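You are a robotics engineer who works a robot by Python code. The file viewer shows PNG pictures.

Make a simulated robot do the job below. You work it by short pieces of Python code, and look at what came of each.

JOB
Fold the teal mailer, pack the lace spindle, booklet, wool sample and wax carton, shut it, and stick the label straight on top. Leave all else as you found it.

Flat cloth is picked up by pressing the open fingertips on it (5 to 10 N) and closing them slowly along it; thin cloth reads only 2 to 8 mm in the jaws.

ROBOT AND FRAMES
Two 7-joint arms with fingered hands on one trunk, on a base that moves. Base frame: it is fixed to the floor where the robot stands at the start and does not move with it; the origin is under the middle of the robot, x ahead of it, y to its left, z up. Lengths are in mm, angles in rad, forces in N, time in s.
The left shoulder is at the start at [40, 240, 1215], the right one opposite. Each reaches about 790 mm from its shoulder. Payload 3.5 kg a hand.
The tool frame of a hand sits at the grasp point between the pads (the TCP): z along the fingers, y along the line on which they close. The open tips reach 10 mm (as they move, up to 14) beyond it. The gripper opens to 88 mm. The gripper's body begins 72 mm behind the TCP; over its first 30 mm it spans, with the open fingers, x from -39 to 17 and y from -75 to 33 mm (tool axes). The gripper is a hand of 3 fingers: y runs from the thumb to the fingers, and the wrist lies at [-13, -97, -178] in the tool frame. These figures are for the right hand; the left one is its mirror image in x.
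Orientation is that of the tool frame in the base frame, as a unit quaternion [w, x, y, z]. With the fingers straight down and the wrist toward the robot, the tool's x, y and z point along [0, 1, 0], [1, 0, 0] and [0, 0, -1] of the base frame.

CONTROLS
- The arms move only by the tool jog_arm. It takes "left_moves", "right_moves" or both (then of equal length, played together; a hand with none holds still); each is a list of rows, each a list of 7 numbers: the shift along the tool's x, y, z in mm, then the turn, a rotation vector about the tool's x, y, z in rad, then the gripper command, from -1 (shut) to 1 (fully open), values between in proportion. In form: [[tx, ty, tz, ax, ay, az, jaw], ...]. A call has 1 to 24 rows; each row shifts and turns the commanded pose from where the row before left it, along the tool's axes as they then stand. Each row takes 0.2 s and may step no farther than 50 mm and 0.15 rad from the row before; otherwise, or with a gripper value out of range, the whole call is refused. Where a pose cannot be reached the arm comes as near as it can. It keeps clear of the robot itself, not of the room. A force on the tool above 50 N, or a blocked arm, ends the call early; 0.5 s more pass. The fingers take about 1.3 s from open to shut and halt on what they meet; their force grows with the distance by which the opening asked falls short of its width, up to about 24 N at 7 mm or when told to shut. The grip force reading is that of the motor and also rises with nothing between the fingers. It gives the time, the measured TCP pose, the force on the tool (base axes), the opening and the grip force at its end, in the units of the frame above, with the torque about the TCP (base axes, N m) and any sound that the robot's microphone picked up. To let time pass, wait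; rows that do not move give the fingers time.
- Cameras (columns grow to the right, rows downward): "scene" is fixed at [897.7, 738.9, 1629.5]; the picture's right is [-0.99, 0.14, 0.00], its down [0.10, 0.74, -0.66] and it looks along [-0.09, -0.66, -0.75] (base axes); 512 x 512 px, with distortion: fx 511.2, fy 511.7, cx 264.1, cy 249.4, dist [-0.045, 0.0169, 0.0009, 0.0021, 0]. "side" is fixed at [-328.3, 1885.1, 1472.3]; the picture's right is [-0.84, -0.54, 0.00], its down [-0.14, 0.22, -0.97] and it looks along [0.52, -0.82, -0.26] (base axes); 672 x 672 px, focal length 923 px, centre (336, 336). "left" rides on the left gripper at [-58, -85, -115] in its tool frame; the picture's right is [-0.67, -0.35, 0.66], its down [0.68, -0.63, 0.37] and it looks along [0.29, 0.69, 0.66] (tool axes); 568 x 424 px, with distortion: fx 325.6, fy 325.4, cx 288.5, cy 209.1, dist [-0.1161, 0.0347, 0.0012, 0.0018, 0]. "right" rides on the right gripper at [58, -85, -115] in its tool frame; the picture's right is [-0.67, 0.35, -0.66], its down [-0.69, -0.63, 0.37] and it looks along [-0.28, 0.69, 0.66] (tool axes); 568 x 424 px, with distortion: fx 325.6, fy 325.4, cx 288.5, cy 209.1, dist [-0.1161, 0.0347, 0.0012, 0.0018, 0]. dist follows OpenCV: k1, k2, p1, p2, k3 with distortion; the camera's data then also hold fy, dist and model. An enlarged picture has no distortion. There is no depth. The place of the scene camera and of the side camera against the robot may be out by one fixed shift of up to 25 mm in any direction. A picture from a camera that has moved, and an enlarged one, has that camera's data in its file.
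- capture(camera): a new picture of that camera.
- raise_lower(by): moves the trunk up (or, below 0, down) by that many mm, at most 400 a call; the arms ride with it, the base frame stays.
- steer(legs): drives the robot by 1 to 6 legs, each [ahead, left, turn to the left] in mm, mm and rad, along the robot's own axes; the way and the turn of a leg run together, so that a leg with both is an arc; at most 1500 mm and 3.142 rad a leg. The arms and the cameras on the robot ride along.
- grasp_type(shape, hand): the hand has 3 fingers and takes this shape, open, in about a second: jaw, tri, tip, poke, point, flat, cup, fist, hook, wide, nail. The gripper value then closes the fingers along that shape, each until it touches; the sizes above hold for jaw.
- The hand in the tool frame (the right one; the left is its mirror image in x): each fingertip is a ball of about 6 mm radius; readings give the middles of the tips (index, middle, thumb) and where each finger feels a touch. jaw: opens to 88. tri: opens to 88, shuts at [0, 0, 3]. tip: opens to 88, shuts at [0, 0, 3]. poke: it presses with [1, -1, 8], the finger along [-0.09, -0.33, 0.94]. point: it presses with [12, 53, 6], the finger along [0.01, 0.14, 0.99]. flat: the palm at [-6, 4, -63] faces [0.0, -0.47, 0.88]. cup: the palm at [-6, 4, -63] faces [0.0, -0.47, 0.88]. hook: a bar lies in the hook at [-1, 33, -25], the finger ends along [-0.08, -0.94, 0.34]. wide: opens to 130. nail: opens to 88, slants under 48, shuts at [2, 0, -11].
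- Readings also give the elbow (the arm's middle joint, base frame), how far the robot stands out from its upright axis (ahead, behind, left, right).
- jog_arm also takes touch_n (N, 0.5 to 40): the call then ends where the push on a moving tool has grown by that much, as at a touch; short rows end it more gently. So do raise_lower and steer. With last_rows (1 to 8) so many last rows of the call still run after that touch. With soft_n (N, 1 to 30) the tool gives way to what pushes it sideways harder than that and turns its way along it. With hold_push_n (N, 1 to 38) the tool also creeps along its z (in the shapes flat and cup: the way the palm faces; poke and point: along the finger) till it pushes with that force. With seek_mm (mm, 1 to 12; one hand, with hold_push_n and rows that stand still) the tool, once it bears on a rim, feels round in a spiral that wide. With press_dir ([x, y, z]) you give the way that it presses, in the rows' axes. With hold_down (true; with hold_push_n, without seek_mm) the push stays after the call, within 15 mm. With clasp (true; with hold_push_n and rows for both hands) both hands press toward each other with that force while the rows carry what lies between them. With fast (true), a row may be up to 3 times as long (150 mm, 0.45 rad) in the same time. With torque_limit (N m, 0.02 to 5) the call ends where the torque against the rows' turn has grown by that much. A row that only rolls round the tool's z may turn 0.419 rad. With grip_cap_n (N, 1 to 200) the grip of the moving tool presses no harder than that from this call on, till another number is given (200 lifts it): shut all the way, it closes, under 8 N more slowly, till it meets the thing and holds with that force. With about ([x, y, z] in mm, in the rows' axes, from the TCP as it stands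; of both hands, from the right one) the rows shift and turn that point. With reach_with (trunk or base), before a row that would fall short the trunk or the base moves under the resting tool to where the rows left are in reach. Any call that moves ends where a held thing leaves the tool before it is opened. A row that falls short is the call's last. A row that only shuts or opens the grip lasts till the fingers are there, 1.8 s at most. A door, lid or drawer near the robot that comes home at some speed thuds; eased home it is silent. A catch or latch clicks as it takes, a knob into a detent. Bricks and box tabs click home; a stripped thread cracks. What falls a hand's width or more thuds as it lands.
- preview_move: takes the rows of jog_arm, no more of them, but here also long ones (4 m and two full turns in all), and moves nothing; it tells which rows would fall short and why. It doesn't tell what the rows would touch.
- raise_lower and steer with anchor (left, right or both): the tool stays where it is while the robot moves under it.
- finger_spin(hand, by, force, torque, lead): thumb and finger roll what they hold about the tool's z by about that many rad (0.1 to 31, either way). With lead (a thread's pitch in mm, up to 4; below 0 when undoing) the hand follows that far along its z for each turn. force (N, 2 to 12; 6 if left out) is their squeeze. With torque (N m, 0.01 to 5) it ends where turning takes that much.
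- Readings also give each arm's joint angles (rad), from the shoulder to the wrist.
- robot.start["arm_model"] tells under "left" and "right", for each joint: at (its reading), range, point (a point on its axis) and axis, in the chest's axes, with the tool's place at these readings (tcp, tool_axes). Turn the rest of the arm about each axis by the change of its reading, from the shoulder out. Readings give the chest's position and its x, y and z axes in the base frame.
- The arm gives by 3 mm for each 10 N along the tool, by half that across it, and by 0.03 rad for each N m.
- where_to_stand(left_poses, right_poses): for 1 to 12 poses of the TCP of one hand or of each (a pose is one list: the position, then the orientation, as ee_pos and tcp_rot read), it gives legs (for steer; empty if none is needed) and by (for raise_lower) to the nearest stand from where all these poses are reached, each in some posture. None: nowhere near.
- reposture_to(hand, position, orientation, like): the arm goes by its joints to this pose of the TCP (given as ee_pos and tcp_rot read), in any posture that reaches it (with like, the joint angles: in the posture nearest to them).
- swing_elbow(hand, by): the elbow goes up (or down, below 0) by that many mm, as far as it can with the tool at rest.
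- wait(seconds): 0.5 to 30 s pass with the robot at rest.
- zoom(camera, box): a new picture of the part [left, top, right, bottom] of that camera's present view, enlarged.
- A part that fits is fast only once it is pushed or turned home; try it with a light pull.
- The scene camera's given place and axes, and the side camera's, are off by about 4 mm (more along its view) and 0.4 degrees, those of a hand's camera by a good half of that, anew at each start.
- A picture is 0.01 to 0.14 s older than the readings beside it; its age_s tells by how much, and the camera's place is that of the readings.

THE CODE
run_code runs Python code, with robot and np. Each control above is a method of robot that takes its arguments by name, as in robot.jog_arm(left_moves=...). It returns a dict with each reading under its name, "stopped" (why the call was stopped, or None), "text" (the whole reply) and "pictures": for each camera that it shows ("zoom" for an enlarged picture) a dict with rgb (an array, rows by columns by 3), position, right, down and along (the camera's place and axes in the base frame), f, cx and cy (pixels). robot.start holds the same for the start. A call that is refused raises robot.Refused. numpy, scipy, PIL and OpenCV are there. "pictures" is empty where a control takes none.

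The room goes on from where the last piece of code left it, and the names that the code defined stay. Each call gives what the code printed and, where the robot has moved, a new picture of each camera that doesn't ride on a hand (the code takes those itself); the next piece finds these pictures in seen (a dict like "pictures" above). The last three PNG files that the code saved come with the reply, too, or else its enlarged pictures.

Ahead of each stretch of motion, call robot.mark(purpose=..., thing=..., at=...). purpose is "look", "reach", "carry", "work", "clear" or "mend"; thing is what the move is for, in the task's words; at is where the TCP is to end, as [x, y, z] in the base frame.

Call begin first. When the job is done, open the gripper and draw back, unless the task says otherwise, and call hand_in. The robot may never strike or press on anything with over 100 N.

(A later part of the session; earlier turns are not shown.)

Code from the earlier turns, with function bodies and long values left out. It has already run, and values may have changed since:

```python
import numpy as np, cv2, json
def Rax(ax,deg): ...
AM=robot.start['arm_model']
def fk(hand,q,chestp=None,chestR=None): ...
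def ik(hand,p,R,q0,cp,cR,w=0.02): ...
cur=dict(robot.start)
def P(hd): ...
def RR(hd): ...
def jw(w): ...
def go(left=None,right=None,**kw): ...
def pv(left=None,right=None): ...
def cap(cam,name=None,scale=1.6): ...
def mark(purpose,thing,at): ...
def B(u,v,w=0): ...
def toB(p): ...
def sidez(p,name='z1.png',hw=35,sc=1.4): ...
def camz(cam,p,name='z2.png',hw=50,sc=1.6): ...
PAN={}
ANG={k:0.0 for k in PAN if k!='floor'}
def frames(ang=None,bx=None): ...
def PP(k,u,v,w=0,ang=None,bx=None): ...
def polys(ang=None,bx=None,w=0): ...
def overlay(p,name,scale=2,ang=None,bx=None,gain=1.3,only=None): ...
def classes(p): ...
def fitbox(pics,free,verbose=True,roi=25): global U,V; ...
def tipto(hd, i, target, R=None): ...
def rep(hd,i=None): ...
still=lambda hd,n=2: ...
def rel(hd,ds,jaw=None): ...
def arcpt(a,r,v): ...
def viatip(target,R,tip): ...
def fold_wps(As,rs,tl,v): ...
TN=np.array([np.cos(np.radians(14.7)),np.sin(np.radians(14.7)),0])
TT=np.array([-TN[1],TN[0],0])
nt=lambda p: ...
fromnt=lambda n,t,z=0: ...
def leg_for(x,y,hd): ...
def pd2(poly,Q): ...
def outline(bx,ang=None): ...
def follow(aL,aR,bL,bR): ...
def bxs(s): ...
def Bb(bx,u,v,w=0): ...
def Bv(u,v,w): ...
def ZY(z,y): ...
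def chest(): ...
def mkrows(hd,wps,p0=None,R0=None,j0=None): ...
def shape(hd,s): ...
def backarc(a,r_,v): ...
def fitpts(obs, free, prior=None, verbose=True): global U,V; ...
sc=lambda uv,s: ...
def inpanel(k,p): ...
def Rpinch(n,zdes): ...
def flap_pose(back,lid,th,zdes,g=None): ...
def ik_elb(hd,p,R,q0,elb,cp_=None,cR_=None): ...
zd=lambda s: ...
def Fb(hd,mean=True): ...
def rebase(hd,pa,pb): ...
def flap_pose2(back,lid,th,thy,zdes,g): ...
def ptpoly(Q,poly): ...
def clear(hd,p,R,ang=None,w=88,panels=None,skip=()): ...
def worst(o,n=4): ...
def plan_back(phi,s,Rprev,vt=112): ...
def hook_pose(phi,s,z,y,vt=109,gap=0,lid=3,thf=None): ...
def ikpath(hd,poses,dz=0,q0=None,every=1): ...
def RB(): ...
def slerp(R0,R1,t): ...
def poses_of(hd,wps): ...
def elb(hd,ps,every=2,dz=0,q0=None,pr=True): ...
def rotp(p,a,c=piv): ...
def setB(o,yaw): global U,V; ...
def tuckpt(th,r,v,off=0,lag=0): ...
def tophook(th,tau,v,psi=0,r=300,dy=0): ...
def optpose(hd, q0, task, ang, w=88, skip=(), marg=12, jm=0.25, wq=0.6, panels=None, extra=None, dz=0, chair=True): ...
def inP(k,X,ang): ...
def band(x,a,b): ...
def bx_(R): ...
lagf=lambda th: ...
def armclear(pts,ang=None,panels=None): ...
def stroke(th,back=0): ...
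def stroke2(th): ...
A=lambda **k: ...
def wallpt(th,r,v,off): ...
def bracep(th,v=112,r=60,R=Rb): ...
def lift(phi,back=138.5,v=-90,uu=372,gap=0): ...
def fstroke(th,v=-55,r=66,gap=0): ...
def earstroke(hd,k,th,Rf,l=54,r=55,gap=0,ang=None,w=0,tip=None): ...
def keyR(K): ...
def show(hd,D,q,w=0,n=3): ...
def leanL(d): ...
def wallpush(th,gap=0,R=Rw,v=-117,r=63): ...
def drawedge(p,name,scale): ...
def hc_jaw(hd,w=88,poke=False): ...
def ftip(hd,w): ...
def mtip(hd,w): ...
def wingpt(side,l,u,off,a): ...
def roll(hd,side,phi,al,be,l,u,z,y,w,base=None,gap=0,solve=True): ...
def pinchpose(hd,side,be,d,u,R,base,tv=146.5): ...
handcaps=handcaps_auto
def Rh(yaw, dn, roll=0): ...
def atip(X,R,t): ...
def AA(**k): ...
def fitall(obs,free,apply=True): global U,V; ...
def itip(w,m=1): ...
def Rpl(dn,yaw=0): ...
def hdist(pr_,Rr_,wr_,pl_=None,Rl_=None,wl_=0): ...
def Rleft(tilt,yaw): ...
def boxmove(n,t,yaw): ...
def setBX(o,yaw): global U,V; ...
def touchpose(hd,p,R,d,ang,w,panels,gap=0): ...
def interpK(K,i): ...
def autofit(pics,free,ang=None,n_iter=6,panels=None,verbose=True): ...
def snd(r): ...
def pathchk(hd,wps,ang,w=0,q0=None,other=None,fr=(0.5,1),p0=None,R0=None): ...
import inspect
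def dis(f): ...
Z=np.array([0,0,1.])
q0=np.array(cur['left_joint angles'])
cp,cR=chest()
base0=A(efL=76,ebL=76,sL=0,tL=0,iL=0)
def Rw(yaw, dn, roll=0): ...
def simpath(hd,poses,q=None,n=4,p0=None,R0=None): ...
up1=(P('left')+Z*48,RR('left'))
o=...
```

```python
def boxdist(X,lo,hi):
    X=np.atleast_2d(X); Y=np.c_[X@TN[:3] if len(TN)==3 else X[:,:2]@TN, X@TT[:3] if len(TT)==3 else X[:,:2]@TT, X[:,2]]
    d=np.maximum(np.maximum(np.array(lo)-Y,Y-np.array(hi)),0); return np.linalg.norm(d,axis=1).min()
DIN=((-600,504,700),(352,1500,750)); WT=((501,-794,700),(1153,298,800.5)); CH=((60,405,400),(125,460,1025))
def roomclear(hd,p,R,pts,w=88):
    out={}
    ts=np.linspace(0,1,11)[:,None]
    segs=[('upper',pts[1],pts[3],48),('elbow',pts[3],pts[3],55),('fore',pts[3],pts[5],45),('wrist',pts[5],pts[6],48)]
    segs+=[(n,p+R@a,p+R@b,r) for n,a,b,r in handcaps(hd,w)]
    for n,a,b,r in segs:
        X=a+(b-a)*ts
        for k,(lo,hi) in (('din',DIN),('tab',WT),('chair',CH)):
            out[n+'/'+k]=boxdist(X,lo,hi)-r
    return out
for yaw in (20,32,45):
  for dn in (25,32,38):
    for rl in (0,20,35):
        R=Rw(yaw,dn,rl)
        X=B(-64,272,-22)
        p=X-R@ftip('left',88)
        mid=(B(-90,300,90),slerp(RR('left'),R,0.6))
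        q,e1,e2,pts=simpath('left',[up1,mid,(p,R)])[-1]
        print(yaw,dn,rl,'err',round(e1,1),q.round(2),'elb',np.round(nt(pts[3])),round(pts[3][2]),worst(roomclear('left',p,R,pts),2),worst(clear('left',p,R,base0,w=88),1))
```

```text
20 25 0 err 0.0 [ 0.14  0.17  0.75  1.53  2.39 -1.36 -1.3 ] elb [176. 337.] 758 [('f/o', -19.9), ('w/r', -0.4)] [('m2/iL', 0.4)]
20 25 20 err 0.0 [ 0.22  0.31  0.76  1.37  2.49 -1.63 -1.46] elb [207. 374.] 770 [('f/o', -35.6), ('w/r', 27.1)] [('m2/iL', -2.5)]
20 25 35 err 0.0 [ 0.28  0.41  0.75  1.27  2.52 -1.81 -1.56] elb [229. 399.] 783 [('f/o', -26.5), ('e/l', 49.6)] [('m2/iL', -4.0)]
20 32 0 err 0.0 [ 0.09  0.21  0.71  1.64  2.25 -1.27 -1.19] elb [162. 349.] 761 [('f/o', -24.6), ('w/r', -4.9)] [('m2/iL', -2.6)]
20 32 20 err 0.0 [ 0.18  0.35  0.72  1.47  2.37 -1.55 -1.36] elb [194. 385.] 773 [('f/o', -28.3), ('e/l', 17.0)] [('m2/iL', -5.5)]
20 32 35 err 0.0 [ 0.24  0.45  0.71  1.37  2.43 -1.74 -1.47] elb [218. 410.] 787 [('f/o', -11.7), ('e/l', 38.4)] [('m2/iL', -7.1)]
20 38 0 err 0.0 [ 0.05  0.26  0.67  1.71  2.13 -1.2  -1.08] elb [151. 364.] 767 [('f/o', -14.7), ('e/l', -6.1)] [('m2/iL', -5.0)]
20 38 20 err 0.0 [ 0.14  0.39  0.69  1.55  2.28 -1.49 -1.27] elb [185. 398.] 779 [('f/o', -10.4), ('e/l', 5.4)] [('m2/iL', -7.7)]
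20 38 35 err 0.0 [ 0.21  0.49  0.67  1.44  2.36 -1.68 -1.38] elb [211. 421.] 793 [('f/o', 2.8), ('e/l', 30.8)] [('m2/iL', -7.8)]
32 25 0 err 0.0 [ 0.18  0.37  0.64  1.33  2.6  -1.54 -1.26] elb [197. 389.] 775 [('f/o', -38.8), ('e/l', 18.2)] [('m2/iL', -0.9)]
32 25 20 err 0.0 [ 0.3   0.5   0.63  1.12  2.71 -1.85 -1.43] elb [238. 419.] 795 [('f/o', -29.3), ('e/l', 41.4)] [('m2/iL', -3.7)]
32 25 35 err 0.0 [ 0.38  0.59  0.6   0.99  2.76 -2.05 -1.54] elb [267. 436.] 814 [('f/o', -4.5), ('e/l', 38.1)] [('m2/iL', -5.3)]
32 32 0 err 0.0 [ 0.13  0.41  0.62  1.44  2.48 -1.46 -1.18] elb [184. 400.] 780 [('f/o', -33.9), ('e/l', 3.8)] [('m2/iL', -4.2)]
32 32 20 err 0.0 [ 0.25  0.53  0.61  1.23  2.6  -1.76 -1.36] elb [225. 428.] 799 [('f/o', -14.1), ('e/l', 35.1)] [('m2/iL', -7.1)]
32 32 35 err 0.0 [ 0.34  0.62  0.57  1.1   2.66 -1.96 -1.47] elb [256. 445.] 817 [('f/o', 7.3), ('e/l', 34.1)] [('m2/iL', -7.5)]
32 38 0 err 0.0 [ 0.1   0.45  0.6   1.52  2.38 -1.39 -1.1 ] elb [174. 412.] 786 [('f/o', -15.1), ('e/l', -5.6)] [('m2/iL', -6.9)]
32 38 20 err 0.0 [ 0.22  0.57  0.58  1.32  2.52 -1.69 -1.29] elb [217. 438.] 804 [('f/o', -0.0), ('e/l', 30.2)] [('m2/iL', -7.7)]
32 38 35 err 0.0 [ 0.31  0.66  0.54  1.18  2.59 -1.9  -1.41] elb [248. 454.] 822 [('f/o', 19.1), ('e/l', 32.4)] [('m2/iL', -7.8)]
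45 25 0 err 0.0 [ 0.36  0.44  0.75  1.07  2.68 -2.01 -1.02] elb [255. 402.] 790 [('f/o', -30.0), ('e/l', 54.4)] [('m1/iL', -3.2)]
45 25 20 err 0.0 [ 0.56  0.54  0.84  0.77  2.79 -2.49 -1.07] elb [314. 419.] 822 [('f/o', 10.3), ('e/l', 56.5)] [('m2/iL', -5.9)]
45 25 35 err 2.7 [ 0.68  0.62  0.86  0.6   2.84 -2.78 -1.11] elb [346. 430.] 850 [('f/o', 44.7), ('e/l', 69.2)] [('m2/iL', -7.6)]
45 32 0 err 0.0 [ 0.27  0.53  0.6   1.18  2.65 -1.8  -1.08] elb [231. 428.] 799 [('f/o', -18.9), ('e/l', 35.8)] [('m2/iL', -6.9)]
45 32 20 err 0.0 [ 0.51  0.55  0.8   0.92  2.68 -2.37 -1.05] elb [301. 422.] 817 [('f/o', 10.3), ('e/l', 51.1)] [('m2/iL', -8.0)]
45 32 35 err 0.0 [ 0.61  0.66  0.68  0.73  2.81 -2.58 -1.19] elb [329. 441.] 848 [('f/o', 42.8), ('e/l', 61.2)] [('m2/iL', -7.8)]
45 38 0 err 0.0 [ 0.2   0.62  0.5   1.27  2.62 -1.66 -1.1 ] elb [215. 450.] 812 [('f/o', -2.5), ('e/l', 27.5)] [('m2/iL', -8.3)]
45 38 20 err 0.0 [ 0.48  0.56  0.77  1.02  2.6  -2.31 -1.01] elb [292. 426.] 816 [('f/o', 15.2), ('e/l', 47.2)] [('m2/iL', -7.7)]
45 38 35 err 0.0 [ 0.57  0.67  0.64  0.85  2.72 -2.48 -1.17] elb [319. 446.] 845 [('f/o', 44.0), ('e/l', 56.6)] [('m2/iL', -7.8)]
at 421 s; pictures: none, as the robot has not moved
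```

```python
def roomclear(hd,p,R,pts,w=88):
    out={}
    ts=np.linspace(0,1,11)[:,None]
    segs=[('upper',pts[1],pts[3],48),('elbow',pts[3],pts[3],55),('fore',pts[3],pts[5],45),('wrist',pts[5],pts[6],48)]
    segs+=[(n,p+R@a,p+R@b,r) for n,a,b,r in handcaps(hd,w)]
    for n,a,b,r in segs:
        X=a+(b-a)*ts
        for k,(lo,hi) in (('din',DIN),('tab',WT),('chair',CH)):
            out[(n,k)]=boxdist(X,lo,hi)-r
    return out
def zy(R):
    Rb=RB().T@R; return tuple(Rb[:,2]),tuple(Rb[:,1])
b76=A(efL=76,ebL=76,sL=0,tL=0,iL=0); b90=A(efL=90,ebL=90,sL=0,tL=0,iL=0)
KL=[(0,0,0,136,-63,*zy(Rw(45,33,30)),88,b76),
    (20,0,0,136,-63,*zy(Rw(46,33,26)),88,b76),
    (40,0,0,137,-60,*zy(Rw(50,34,18)),88,b76),
    (60,0,0,140,-47,(0.4,-0.72,-0.57),(0.18,-0.55,0.82),88,b76),
    (78,0,0,146,-27,(0.3,-0.6,-0.74),(0.1,-0.75,0.63),88,b90),
    (91,8,0,150,-12,(0.15,-0.47,-0.87),(0.05,-0.88,0.46),88,b90),
    (92,25,0,153,-8,(0.1,-0.37,-0.92),(0,-0.93,0.35),88,b90),
    (92,45,0,154,-5,(0.07,-0.27,-0.96),(0,-0.97,0.25),86,b90),
    (91,68,0,154,-3,(0.04,-0.15,-0.99),(0,-1,0.13),81,b90),
    (90,90,0,153,-2,(0.02,-0.04,-1),(0,-1,0),75,b90)]
PL=[]
for k in KL:
    o=roll('left','L',*k[:8],base=k[8])
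    PL.append(o)
print(len(PL[0]),[type(x) for x in PL[0]])
R0w=PL[0][1]
pre=(PL[0][0]+B(-42,12,-4)-B(0,0,0),R0w)
preH=(pre[0]+Z*75+B(-5,-10,0)-B(0,0,0),slerp(RR('left'),R0w,0.88))
midp=(B(-85,200,125),slerp(RR('left'),R0w,0.4))
seq=[up1,midp,preH,pre,(PL[0][0]-Z*4,R0w)]+[(o[0],o[1]) for o in PL]
angs=[A(efL=148,ebL=76),b76,b76,b76,b76]+[o[2] for o in PL]
ws=[0,50,88,88,88]+[k[7] for k in KL]
for (p,R),(q,e1,e2,pts),a,w in zip(seq,simpath('left',seq),angs,ws):
    print(toB(p+R@ftip('left',w)).round(0),round(e1,1),q.round(2),'elb',np.round(nt(pts[3])),round(pts[3][2]),worst(roomclear('left',p,R,pts,w),1),worst(clear('left',p,R,a,w=w),3),worst(armclear(pts,a),1),worst(hdist(P('right'),RR('right'),0,p,R,w),1))
```

```text
4 [<class 'numpy.ndarray'>, <class 'numpy.ndarray'>, <class 'dict'>, <class 'int'>]
[-45.  84. 103.] 0.0 [ 1.02  1.04 -0.41  1.58  2.69 -1.95 -0.34] elb [404. 470.] 971 [('t3/tab', 97.5)] [('t3/efL', 20.0), ('i3/efL', 20.4), ('m3/efL', 25.2)] [('wrist/flL', 74.5)] [('p1/m2', 62.6)]
[-82. 171. 136.] 0.0 [ 0.52  1.15  0.14  1.65  2.81 -1.88 -0.66] elb [300. 527.] 944 [('upper/chair', 66.1)] [('i3/front', 57.5), ('m3/efL', 59.0), ('i3/efL', 59.0)] [('wrist/iL', 171.0)] [('p1/m3', 171.6)]
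[-109.  274.   45.] 2.4 [ 0.37  0.69  0.69  1.27  2.84 -2.36 -0.88] elb [262. 461.] 832 [('elbow/din', 37.5)] [('m3/iL', 48.4), ('t3/iL', 48.8), ('i3/iL', 50.9)] [('wrist/iL', 121.5)] [('i1/m3', 267.4)]
[-105.  286.  -27.] 1.5 [ 0.47  0.61  0.79  0.91  2.84 -2.59 -1.04] elb [288. 440.] 825 [('fore/din', 11.8)] [('m3/iL', 24.1), ('m2/iL', 25.2), ('m1/iL', 34.3)] [('wrist/iL', 123.3)] [('i1/m3', 285.3)]
[-63. 274. -27.] 0.0 [ 0.61  0.61  0.81  0.76  2.72 -2.6  -1.08] elb [328. 432.] 839 [('fore/din', 34.7)] [('m1/iL', -8.1), ('m2/iL', -7.4), ('m3/iL', 2.0)] [('wrist/iL', 94.1)] [('i1/i3', 262.8)]
[-63. 274. -23.] 0.0 [ 0.61  0.61  0.8   0.78  2.73 -2.59 -1.07] elb [327. 431.] 838 [('fore/din', 34.6)] [('m2/iL', -8.0), ('m1/iL', -4.8), ('m3/iL', -2.0)] [('wrist/iL', 93.4)] [('i1/i3', 261.8)]
[-63. 274.  25.] 0.0 [ 0.55  0.59  0.79  1.02  2.77 -2.47 -0.9 ] elb [311. 431.] 829 [('fore/din', 36.1)] [('m1/iL', -2.3), ('m2/iL', -1.3), ('m3/iL', 3.6)] [('wrist/iL', 104.8)] [('i1/i3', 253.4)]
[-60. 251.  77.] 0.0 [ 0.51  0.56  0.78  1.29  2.72 -2.3  -0.7 ] elb [300. 424.] 819 [('fore/din', 44.0)] [('i2/iL', 0.1), ('m2/iL', 1.0), ('i3/iL', 1.1)] [('wrist/iL', 110.6)] [('i1/i3', 232.3)]
[-47. 216. 115.] 0.0 [ 0.53  0.57  0.68  1.39  2.72 -2.19 -0.5 ] elb [309. 424.] 823 [('elbow/din', 53.3)] [('i3/iL', 0.1), ('i2/iL', 2.2), ('m3/iL', 3.4)] [('wrist/iL', 118.2)] [('i1/i3', 199.8)]
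[-27. 177. 140.] 0.0 [ 0.67  0.69  0.5   1.43  2.67 -2.24 -0.42] elb [348. 439.] 859 [('elbow/din', 71.8)] [('i3/iL', 0.1), ('m3/iL', 2.0), ('i2/iL', 4.1)] [('wrist/iL', 123.5)] [('p1/i3', 164.7)]
[-12. 134. 149.] 0.0 [ 0.83  0.78  0.27  1.41  2.67 -2.3  -0.3 ] elb [385. 442.] 898 [('upper/chair', 102.5)] [('i3/iL', 0.1), ('m3/iL', 0.5), ('i2/iL', 7.4)] [('wrist/flL', 131.4)] [('p1/m3', 126.7)]
[ -8. 111. 147.] 0.0 [ 0.92  0.8   0.15  1.42  2.66 -2.34 -0.25] elb [402. 437.] 916 [('upper/chair', 106.6)] [('m3/iL', 0.1), ('i3/iL', 0.5), ('m2/iL', 10.8)] [('wrist/flL', 103.1)] [('p1/m3', 104.5)]
[ -5.  89. 136.] 0.0 [ 0.96  0.79  0.07  1.47  2.59 -2.34 -0.19] elb [412. 430.] 920 [('t3/tab', 107.9)] [('m3/iL', 0.1), ('i3/iL', 0.6), ('m2/iL', 13.6)] [('wrist/flL', 85.2)] [('p1/m3', 79.8)]
[ -3.  74. 114.] 0.0 [ 0.99  0.77 -0.02  1.51  2.51 -2.35 -0.13] elb [419. 421.] 922 [('t3/tab', 98.9)] [('m3/iL', 0.1), ('i3/iL', 0.7), ('m2/iL', 15.5)] [('wrist/flL', 68.6)] [('p1/m3', 57.1)]
[-2. 69. 90.] 0.0 [ 1.    0.76 -0.09  1.53  2.43 -2.37 -0.1 ] elb [423. 415.] 920 [('t3/tab', 84.6)] [('m3/iL', 0.1), ('i3/iL', 0.6), ('t3/sL', 10.6)] [('wrist/flL', 57.4)] [('p1/m2', 45.7)]
at 421 s; pictures: none, as the robot has not moved
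```

```python
def under(phi,l,u,R,base,gap=0):
    a=dict(base); a['sL']=phi
    X,_=wingpt('L',l,u,70,a)
    X0,_=wingpt('L',l,u,0,a)
    d=(X0-X)/np.linalg.norm(X0-X)
    p=X-R@ftip('left',88)
    for i in range(100):
        c=min(clear('left',p,R,a,w=88,panels=['sL','tL','iL']).values())-gap
        if c<0.1: break
        p=p+d*min(c*0.8,8)
    return p,R,a,88
PL[0]=under(0,124,-65,Rw(45,33,32),b76)
PL[1]=under(20,128,-64,Rw(46,33,27),b76)
PL[2]=under(40,135,-60,Rw(50,34,18),b76)
R0w=PL[0][1]
ent=(PL[0][0]-Z*9,R0w)
pre=(ent[0]-R0w[:,2]*55+B(-6,-6,0)-B(0,0,0),R0w)
preH=(pre[0]+Z*60+B(0,-25,0)-B(0,0,0),slerp(RR('left'),R0w,0.85))
midp=(B(-85,190,120),slerp(RR('left'),R0w,0.4))
seq=[up1,midp,preH,pre,((pre[0]+ent[0])/2,R0w),ent]+[(o[0],o[1]) for o in PL[:4]]
angs=[A(efL=148,ebL=76),b76,b76,b76,b76,b76]+[o[2] for o in PL[:4]]
ws=[0,50,88,88,88,88]+[88]*4
for (p,R),(q,e1,e2,pts),a,w in zip(seq,simpath('left',seq),angs,ws):
    print(toB(p+R@np.array([-5,49,2.])).round(0),toB(p+R@np.array([9,50,3.])).round(0),round(e1,1),q.round(2),'elb',np.round(nt(pts[3])),round(pts[3][2]),worst(roomclear('left',p,R,pts,w),2),worst(clear('left',p,R,a,w=w),3),worst(armclear(pts,a),1))
wps=[(up1[0],up1[1],jw(4),24),(midp[0],midp[1],jw(50),40),(preH[0],preH[1],1,40),(pre[0],pre[1],1,25),(ent[0],ent[1],1,15)]
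pv(left=wps)
```

```text
[-54.  43. 114.] [-40.  40. 112.] 0.0 [ 1.02  1.04 -0.41  1.58  2.69 -1.95 -0.34] elb [404. 470.] 971 [('t3/tab', 97.5), ('m3/tab', 99.2)] [('t3/efL', 20.0), ('i3/efL', 20.4), ('m3/efL', 25.2)] [('wrist/flL', 74.5)]
[-89. 145. 139.] [-75. 144. 140.] 0.0 [ 0.52  1.13  0.14  1.67  2.78 -1.86 -0.67] elb [301. 525.] 939 [('upper/chair', 66.8), ('t3/tab', 113.5)] [('i3/front', 48.0), ('i3/efL', 49.8), ('m3/efL', 50.1)] [('wrist/efL', 165.1)]
[-109.  260.   38.] [-96. 263.  43.] 0.7 [ 0.38  0.7   0.63  1.26  2.84 -2.36 -0.91] elb [268. 463.] 835 [('elbow/din', 39.8), ('upper/din', 46.8)] [('t3/iL', 37.3), ('m3/iL', 41.1), ('t2/iL', 41.6)] [('wrist/iL', 107.9)]
[-110.  287.  -19.] [-98. 291. -13.] 2.7 [ 0.46  0.63  0.77  0.94  2.84 -2.56 -1.05] elb [288. 444.] 827 [('fore/din', 19.6), ('elbow/din', 43.0)] [('m3/iL', 16.8), ('m2/iL', 22.7), ('i3/iL', 30.0)] [('wrist/iL', 121.1)]
[-90. 274. -34.] [-79. 278. -28.] 0.0 [ 0.54  0.62  0.77  0.82  2.81 -2.62 -1.08] elb [310. 437.] 833 [('fore/din', 22.6), ('elbow/din', 51.7)] [('m2/iL', 9.0), ('m3/iL', 10.0), ('m1/iL', 13.3)] [('wrist/iL', 105.0)]
[-71. 260. -49.] [-59. 265. -43.] 0.0 [ 0.62  0.59  0.8   0.73  2.69 -2.61 -1.16] elb [330. 426.] 836 [('fore/din', 30.4), ('elbow/din', 61.0)] [('m1/iL', 8.8), ('m2/iL', 9.8), ('m3/iL', 20.8)] [('wrist/iL', 88.9)]
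[-71. 260. -40.] [-59. 265. -34.] 0.0 [ 0.6   0.58  0.79  0.78  2.71 -2.6  -1.12] elb [326. 425.] 833 [('fore/din', 29.9), ('elbow/din', 59.3)] [('m1/iL', 0.0), ('m2/iL', 1.0), ('m3/iL', 11.8)] [('wrist/iL', 86.2)]
[-70. 265.  17.] [-58. 270.  23.] 0.0 [ 0.54  0.58  0.78  1.03  2.76 -2.46 -0.93] elb [309. 429.] 826 [('fore/din', 33.2), ('elbow/din', 52.0)] [('m1/iL', 0.1), ('m2/iL', 1.1), ('m3/iL', 5.9)] [('wrist/iL', 100.5)]
[-66. 247.  74.] [-54. 253.  78.] 0.0 [ 0.5   0.56  0.77  1.29  2.72 -2.28 -0.71] elb [298. 425.] 818 [('fore/din', 43.1), ('elbow/din', 49.3)] [('i2/iL', 0.0), ('m2/iL', 1.0), ('i3/iL', 1.0)] [('wrist/iL', 109.5)]
[-54. 214. 115.] [-40. 219. 116.] 0.0 [ 0.53  0.58  0.67  1.39  2.72 -2.17 -0.51] elb [308. 426.] 823 [('elbow/din', 52.3), ('fore/din', 57.2)] [('i3/iL', 0.1), ('i2/iL', 2.2), ('m3/iL', 3.4)] [('wrist/iL', 118.2)]
16 rows: left hand would fall short: row 11 (row 11: joint 5 at its end (1 is at the shoulder); short by 22.0 mm and 0.052 rad; another posture of the arm reaches the last pose; with reach_with the robot looks for a place from which the rows are in reach)
left fingertips at the last pose, as now bent (base frame): [[464.0, 566.0, 720.0], [472.0, 574.0, 726.0], [465.0, 561.0, 734.0]]
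at 421 s; pictures: scene, side
```

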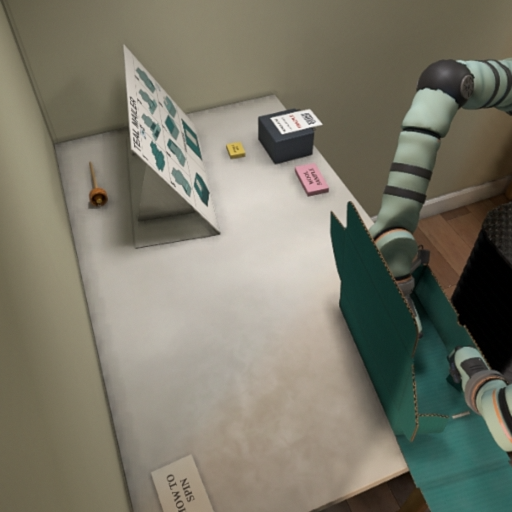

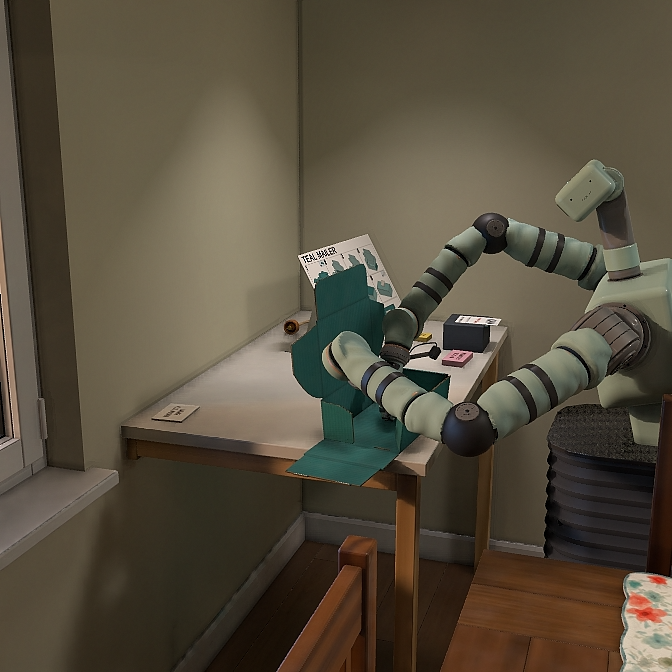

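```python
import io,contextlib
def pvtxt(**k):
    s=io.StringIO()
    with contextlib.redirect_stdout(s): pv(**k)
    return s.getvalue().split('\n')[0][:170]
def planW(yaw,dn,rl,u=-73,l=132):
    P0=under(0,l,u,Rw(yaw,dn,rl),b76); R0w=P0[1]
    ent=(P0[0]-Z*8,R0w)
    pre=(ent[0]-R0w[:,2]*32+B(-8,-4,0)-B(0,0,0),R0w)
    preH=(pre[0]+Z*55+B(0,-30,0)-B(0,0,0),slerp(RR('left'),R0w,0.72))
    midp=(B(-75,175,118),slerp(RR('left'),R0w,0.3))
    return P0,[up1,midp,preH,pre,ent]
for yaw,dn,rl in [(45,38,20),(45,42,15),(45,42,25),(38,40,25),(38,45,20),(52,42,8),(52,38,12),(45,46,10)]:
    P0,seq=planW(yaw,dn,rl)
    sim=simpath('left',seq+[(P0[0],P0[1])])
    rc=[worst(roomclear('left',p,R,o[3],88),1)[0][1] for (p,R),o in zip(seq,sim)]
    wps=[(seq[0][0],seq[0][1],jw(4),24),(seq[1][0],seq[1][1],jw(50),40),(seq[2][0],seq[2][1],1,40),(seq[3][0],seq[3][1],1,25),(seq[4][0],seq[4][1],1,15)]
    print(yaw,dn,rl,'mtip',toB(P0[0]+P0[1]@np.array([9,50,3.])).round(0),'q5',[round(o[0][4],2) for o in sim],rc,pvtxt(left=wps))
```

```text
45 38 20 mtip [-67. 274. -29.] q5 [np.float64(2.69), np.float64(2.76), np.float64(2.79), np.float64(2.84), np.float64(2.77), np.float64(2.77)] [90.1, 74.7, 38.8, 18.7, 12.6] 16 rows: every row is in reach
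45 42 15 mtip [-67. 274. -33.] q5 [np.float64(2.69), np.float64(2.75), np.float64(2.73), np.float64(2.75), np.float64(2.69), np.float64(2.69)] [90.1, 74.5, 33.5, 21.1, 10.6] 16 rows: every row is in reach
45 42 25 mtip [-67. 273. -34.] q5 [np.float64(2.69), np.float64(2.76), np.float64(2.78), np.float64(2.82), np.float64(2.75), np.float64(2.75)] [90.1, 75.9, 43.0, 33.3, 25.7] 16 rows: every row is in reach
38 40 25 mtip [-67. 274. -28.] q5 [np.float64(2.69), np.float64(2.72), np.float64(2.69), np.float64(2.71), np.float64(2.64), np.float64(2.64)] [90.1, 73.8, 31.9, 18.5, 8.4] 16 rows: every row is in reach
38 45 20 mtip [-67. 274. -32.] q5 [np.float64(2.69), np.float64(2.71), np.float64(2.63), np.float64(2.61), np.float64(2.54), np.float64(2.55)] [90.1, 73.8, 27.0, 20.5, 13.0] 16 rows: every row is in reach
52 42 8 mtip [-67. 274. -36.] q5 [np.float64(2.69), np.float64(2.78), np.float64(2.8), np.float64(2.84), np.float64(2.78), np.float64(2.78)] [90.1, 75.5, 38.5, 25.5, 15.7] 16 rows: every row is in reach
52 38 12 mtip [-67. 274. -33.] q5 [np.float64(2.69), np.float64(2.79), np.float64(2.84), np.float64(2.84), np.float64(2.76), np.float64(2.76)] [90.1, 75.6, 44.6, 15.7, 11.0] 16 rows: every row is in reach
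45 46 10 mtip [-67. 274. -37.] q5 [np.float64(2.69), np.float64(2.74), np.float64(2.68), np.float64(2.65), np.float64(2.59), np.float64(2.6)] [90.1, 74.3, 28.3, 22.9, 13.2] 16 rows: every row is in reach
at 421 s; pictures: scene, side
```

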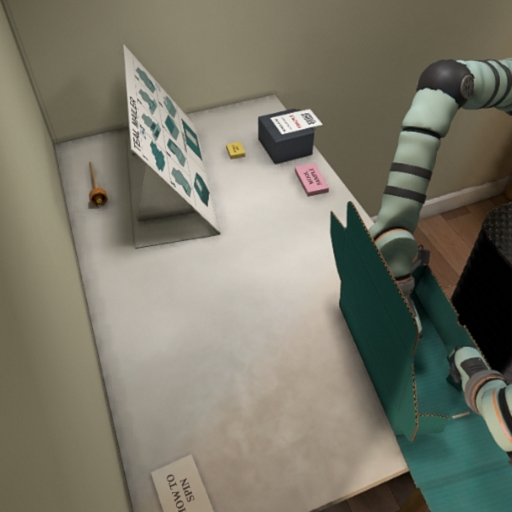

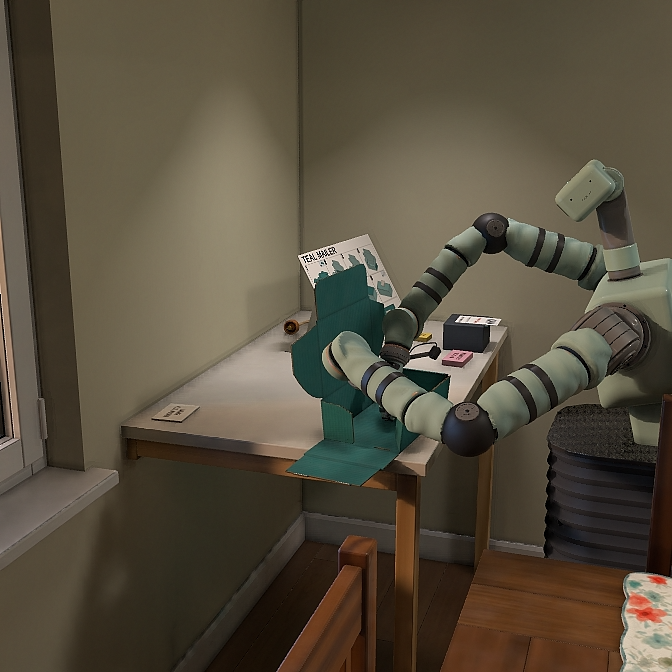

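```python
P0,seq=planW(45,42,25)
wps=[(seq[0][0],seq[0][1],jw(4),24),(seq[1][0],seq[1][1],jw(50),40),(seq[2][0],seq[2][1],1,40)]
mark('reach','teal mailer: left side wall',seq[4][0])
r=go(left=wps)
rep('left')
print(cur['left_joint angles'], [k for k in cur if 'elbow' in k], cur.get('left_elbow'))
sim=simpath('left',seq[3:]+[(P0[0],P0[1])])
print([ (o[0].round(2),np.round(nt(o[3][3])),round(o[3][3][2]),worst(roomclear('left',p,R,o[3],88),1)) for (p,R),o in zip(seq[3:],sim)])
ANG['efL']=76
Sd=cap('side'); overlay(Sd,'ov.png',scale=2)
pl=cap('left'); overlay(pl,'ovl.png',scale=2)
```

```text
t 423.8 stopped: None
 left pos [427.2, 549.6, 803.3] F [0.3, 0.1, -0.3] T [-0.01, -0.01, 0.02] w 25.8 g 0.0
 right pos [576.3, 260.3, 811.4] F [-1.8, 1.4, 18.3] T [0.01, -0.03, -0.02] w 0.2 g 24.4
  right_still pressing with: 20
  left joints allow a turn about the tool's z of: [0.175, -1.571]
  stops so far: 1, the hardest at 52 N
left tips(tool) [[-6.1, 18.5, 3.4], [10.1, 24.3, 2.2], [1.3, -13.7, 2.1]] in box frame [array([-110.8,  269.7,    6. ]), array([-95.4, 270.2,  13.8]), array([-108.2,  299.1,   -9. ])]
[0.244, 0.963, 0.319, 1.375, 2.787, -1.941, -1.065] ['left_elbow', 'right_elbow'] [100.3, 555.8, 882.2]
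[(array([ 0.28,  0.81,  0.39,  1.08,  2.83, -2.02, -1.31]), array([243., 486.]), 849, [('fore/din', 33.5)]), (array([ 0.37,  0.77,  0.35,  0.98,  2.76, -2.01, -1.36]), array([268., 473.]), 843, [('fore/din', 25.7)])]
at 424 s; pictures: scene, side, ov.png, ovl.png
```

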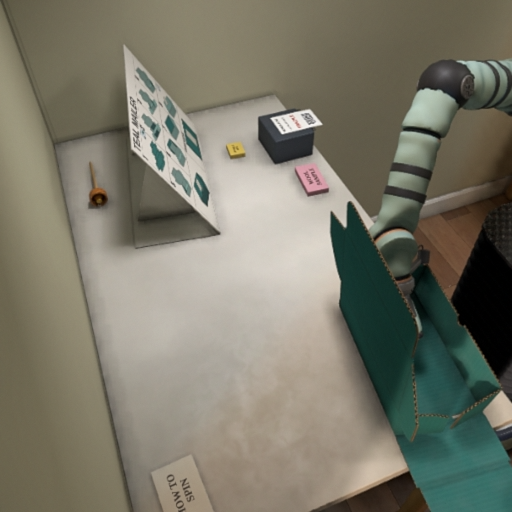

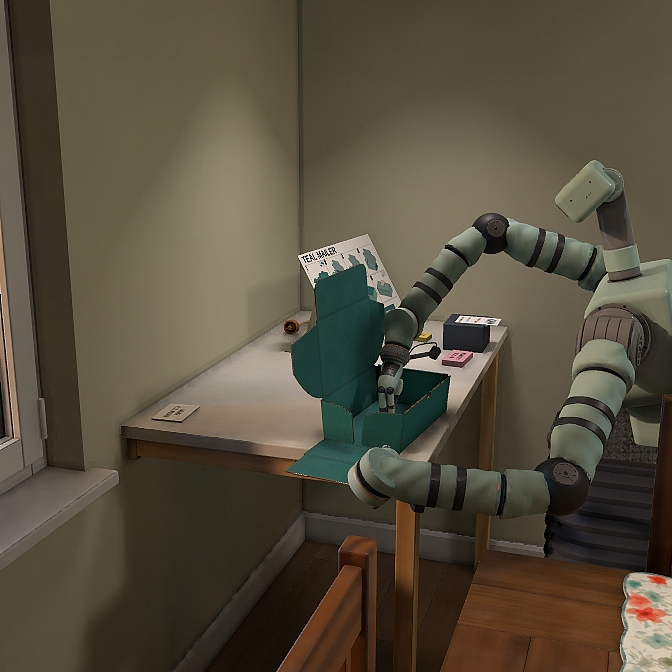

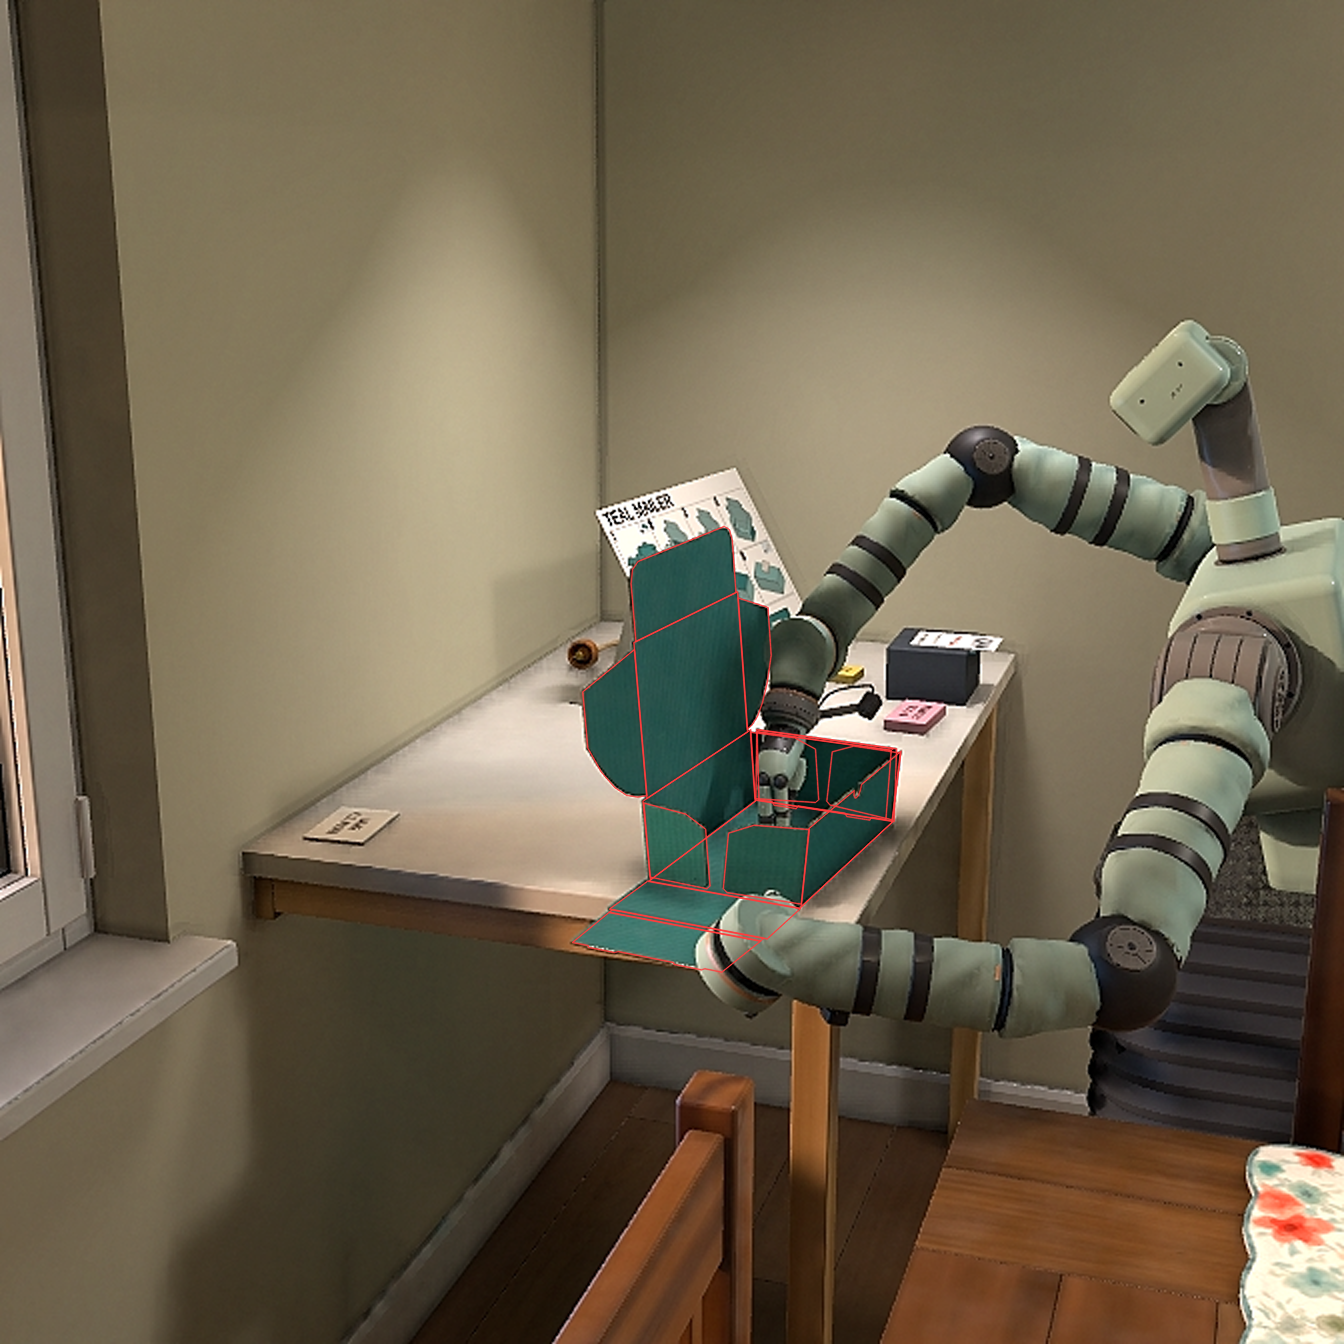

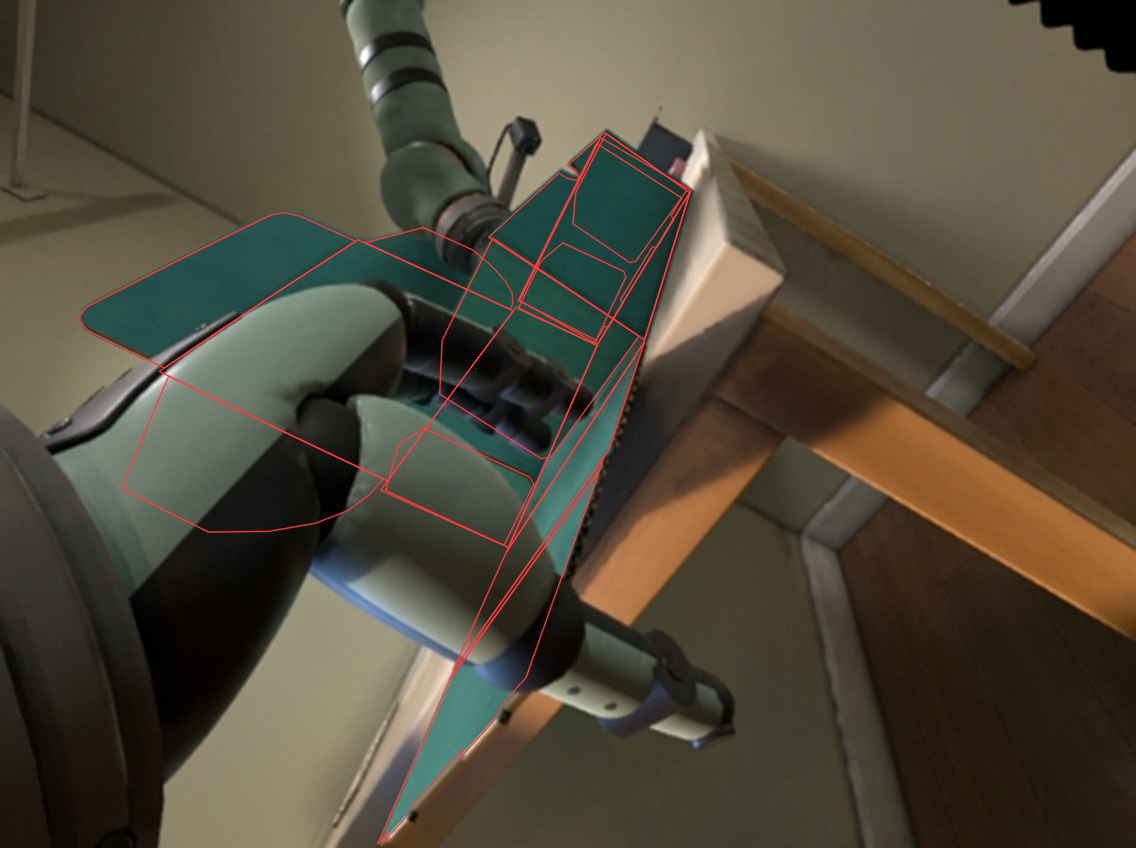

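```python
r=go(left=[(seq[3][0],seq[3][1],1,20),(seq[4][0],seq[4][1],1,12)],touch_n=4)
rep('left')
print(cur['left_joint angles'], cur.get('left_elbow'), np.round(nt(np.array(cur['left_elbow']))))
pl=cap('left'); overlay(pl,'ovl.png',scale=2)
Sd=cap('side'); sidez(B(-60,260,0),'z1.png',hw=80,sc=1.4)
```

```text
t 429.1 stopped: None
 left pos [450.7, 574.5, 726.2] F [0.3, 0.0, -0.7] T [-0.02, -0.03, 0.02] w 87.0 g 0.1
 right pos [576.3, 260.3, 811.4] F [-1.4, 0.4, 19.7] T [0.01, -0.03, 0.01] w 0.2 g 24.5
  right_still pressing with: 20
  left joints allow a turn about the tool's z of: [2.618, -1.571]
  stops so far: 1, the hardest at 52 N
left tips(tool) [[-4.4, 48.1, 3.2], [10.2, 49.8, 2.2], [0.4, -51.5, 1.1]] in box frame [array([-77.7, 271.7, -48.2]), array([-65.8, 277.4, -41.8]), array([ -88. ,  347.1, -112.6])]
[0.38, 0.747, 0.408, 0.97, 2.738, -2.065, -1.321] [144.1, 522.2, 840.5] [272. 469.]
at 429 s; pictures: scene, side, ovl.png, z1.png
```

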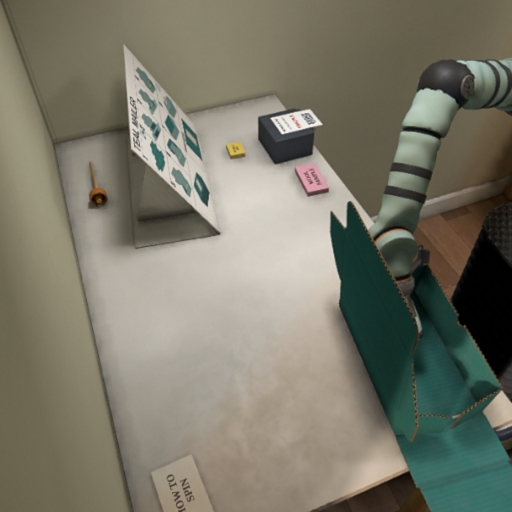

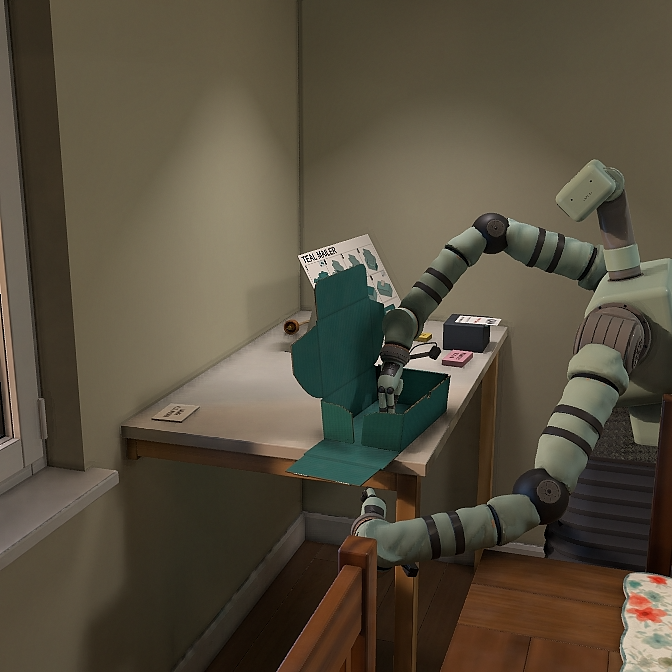

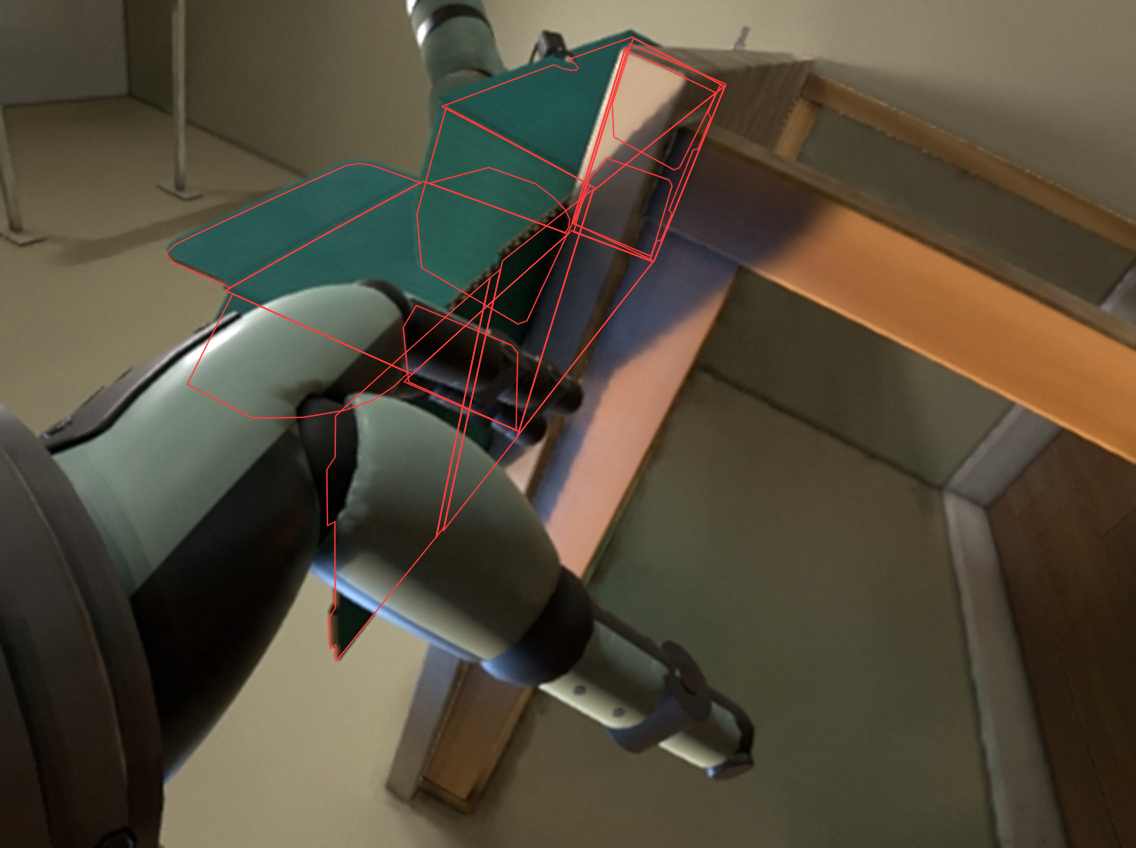

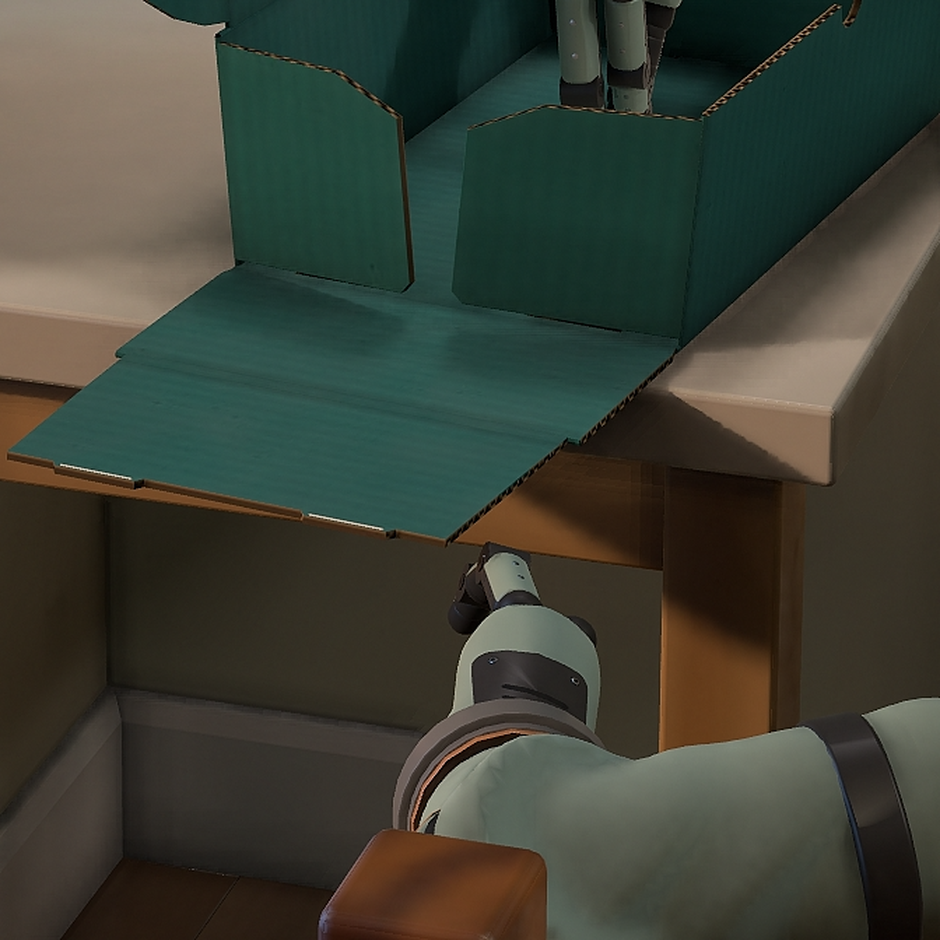

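```python
P0=under(0,132,-70,Rw(45,42,25),b76)
P1=under(20,132,-65,Rw(46,38,22),b76)
P2=under(40,135,-59,Rw(50,35,16),b76)
PL[0],PL[1],PL[2]=P0,P1,P2
wl=[(o[0],o[1],1,16) for o in PL[:4]]
print(pvtxt(left=wl))
sim=simpath('left',[(o[0],o[1]) for o in PL[:4]])
print([(o[0].round(2),worst(roomclear('left',x[0],x[1],o[3],88),1)) for x,o in zip(PL,sim)])
mark('work','teal mailer: left side wall',PL[4][0])
r=go(left=wl,touch_n=6)
rep('left'); snd(r)
ANG['sL']=60
Sd=cap('side'); overlay(Sd,'ov.png',scale=2)
pl=cap('left'); overlay(pl,'ovl.png',scale=2)
ps=cap('scene'); camz('scene',B(0,170,50),'z2.png',hw=70,sc=1.6)
```

```text
13 rows: every row is in reach
[(array([ 0.39,  0.75,  0.4 ,  0.99,  2.73, -2.05, -1.31]), [('fore/din', 27.2)]), (array([ 0.35,  0.78,  0.44,  1.12,  2.8 , -1.99, -1.19]), [('elbow/din', 45.2)]), (array([ 0.33,  0.78,  0.44,  1.31,  2.83, -1.86, -1.05]), [('elbow/din', 45.1)]), (array([ 0.4 ,  0.8 ,  0.39,  1.38,  2.84, -1.83, -0.83]), [('elbow/din', 51.2)])]
t 436.5 stopped: None
 left pos [480.3, 511.4, 881.4] F [-0.9, 1.0, -0.2] T [0.01, 0.05, -0.02] w 86.8 g 0.0
 right pos [576.4, 260.3, 811.3] F [-0.7, -0.5, 19.3] T [0.03, -0.04, 0.0] w 0.2 g 24.4
  left_touch: [[-8.6, 55.3, 4.9], None, None]
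  right_still pressing with: 20
  left joints allow a turn about the tool's z of: [0.175, -1.571]
  stops so far: 1, the hardest at 52 N
left tips(tool) [[-5.0, 48.7, 2.8], [8.8, 51.3, 3.3], [0.4, -51.5, 1.1]] in box frame [array([-55.4, 212.9, 115.6]), array([-42.3, 217. , 118.8]), array([-68.8, 271.7,  35.4])]
SOUND: []
at 437 s; pictures: scene, side, ov.png, ovl.png, z2.png
```

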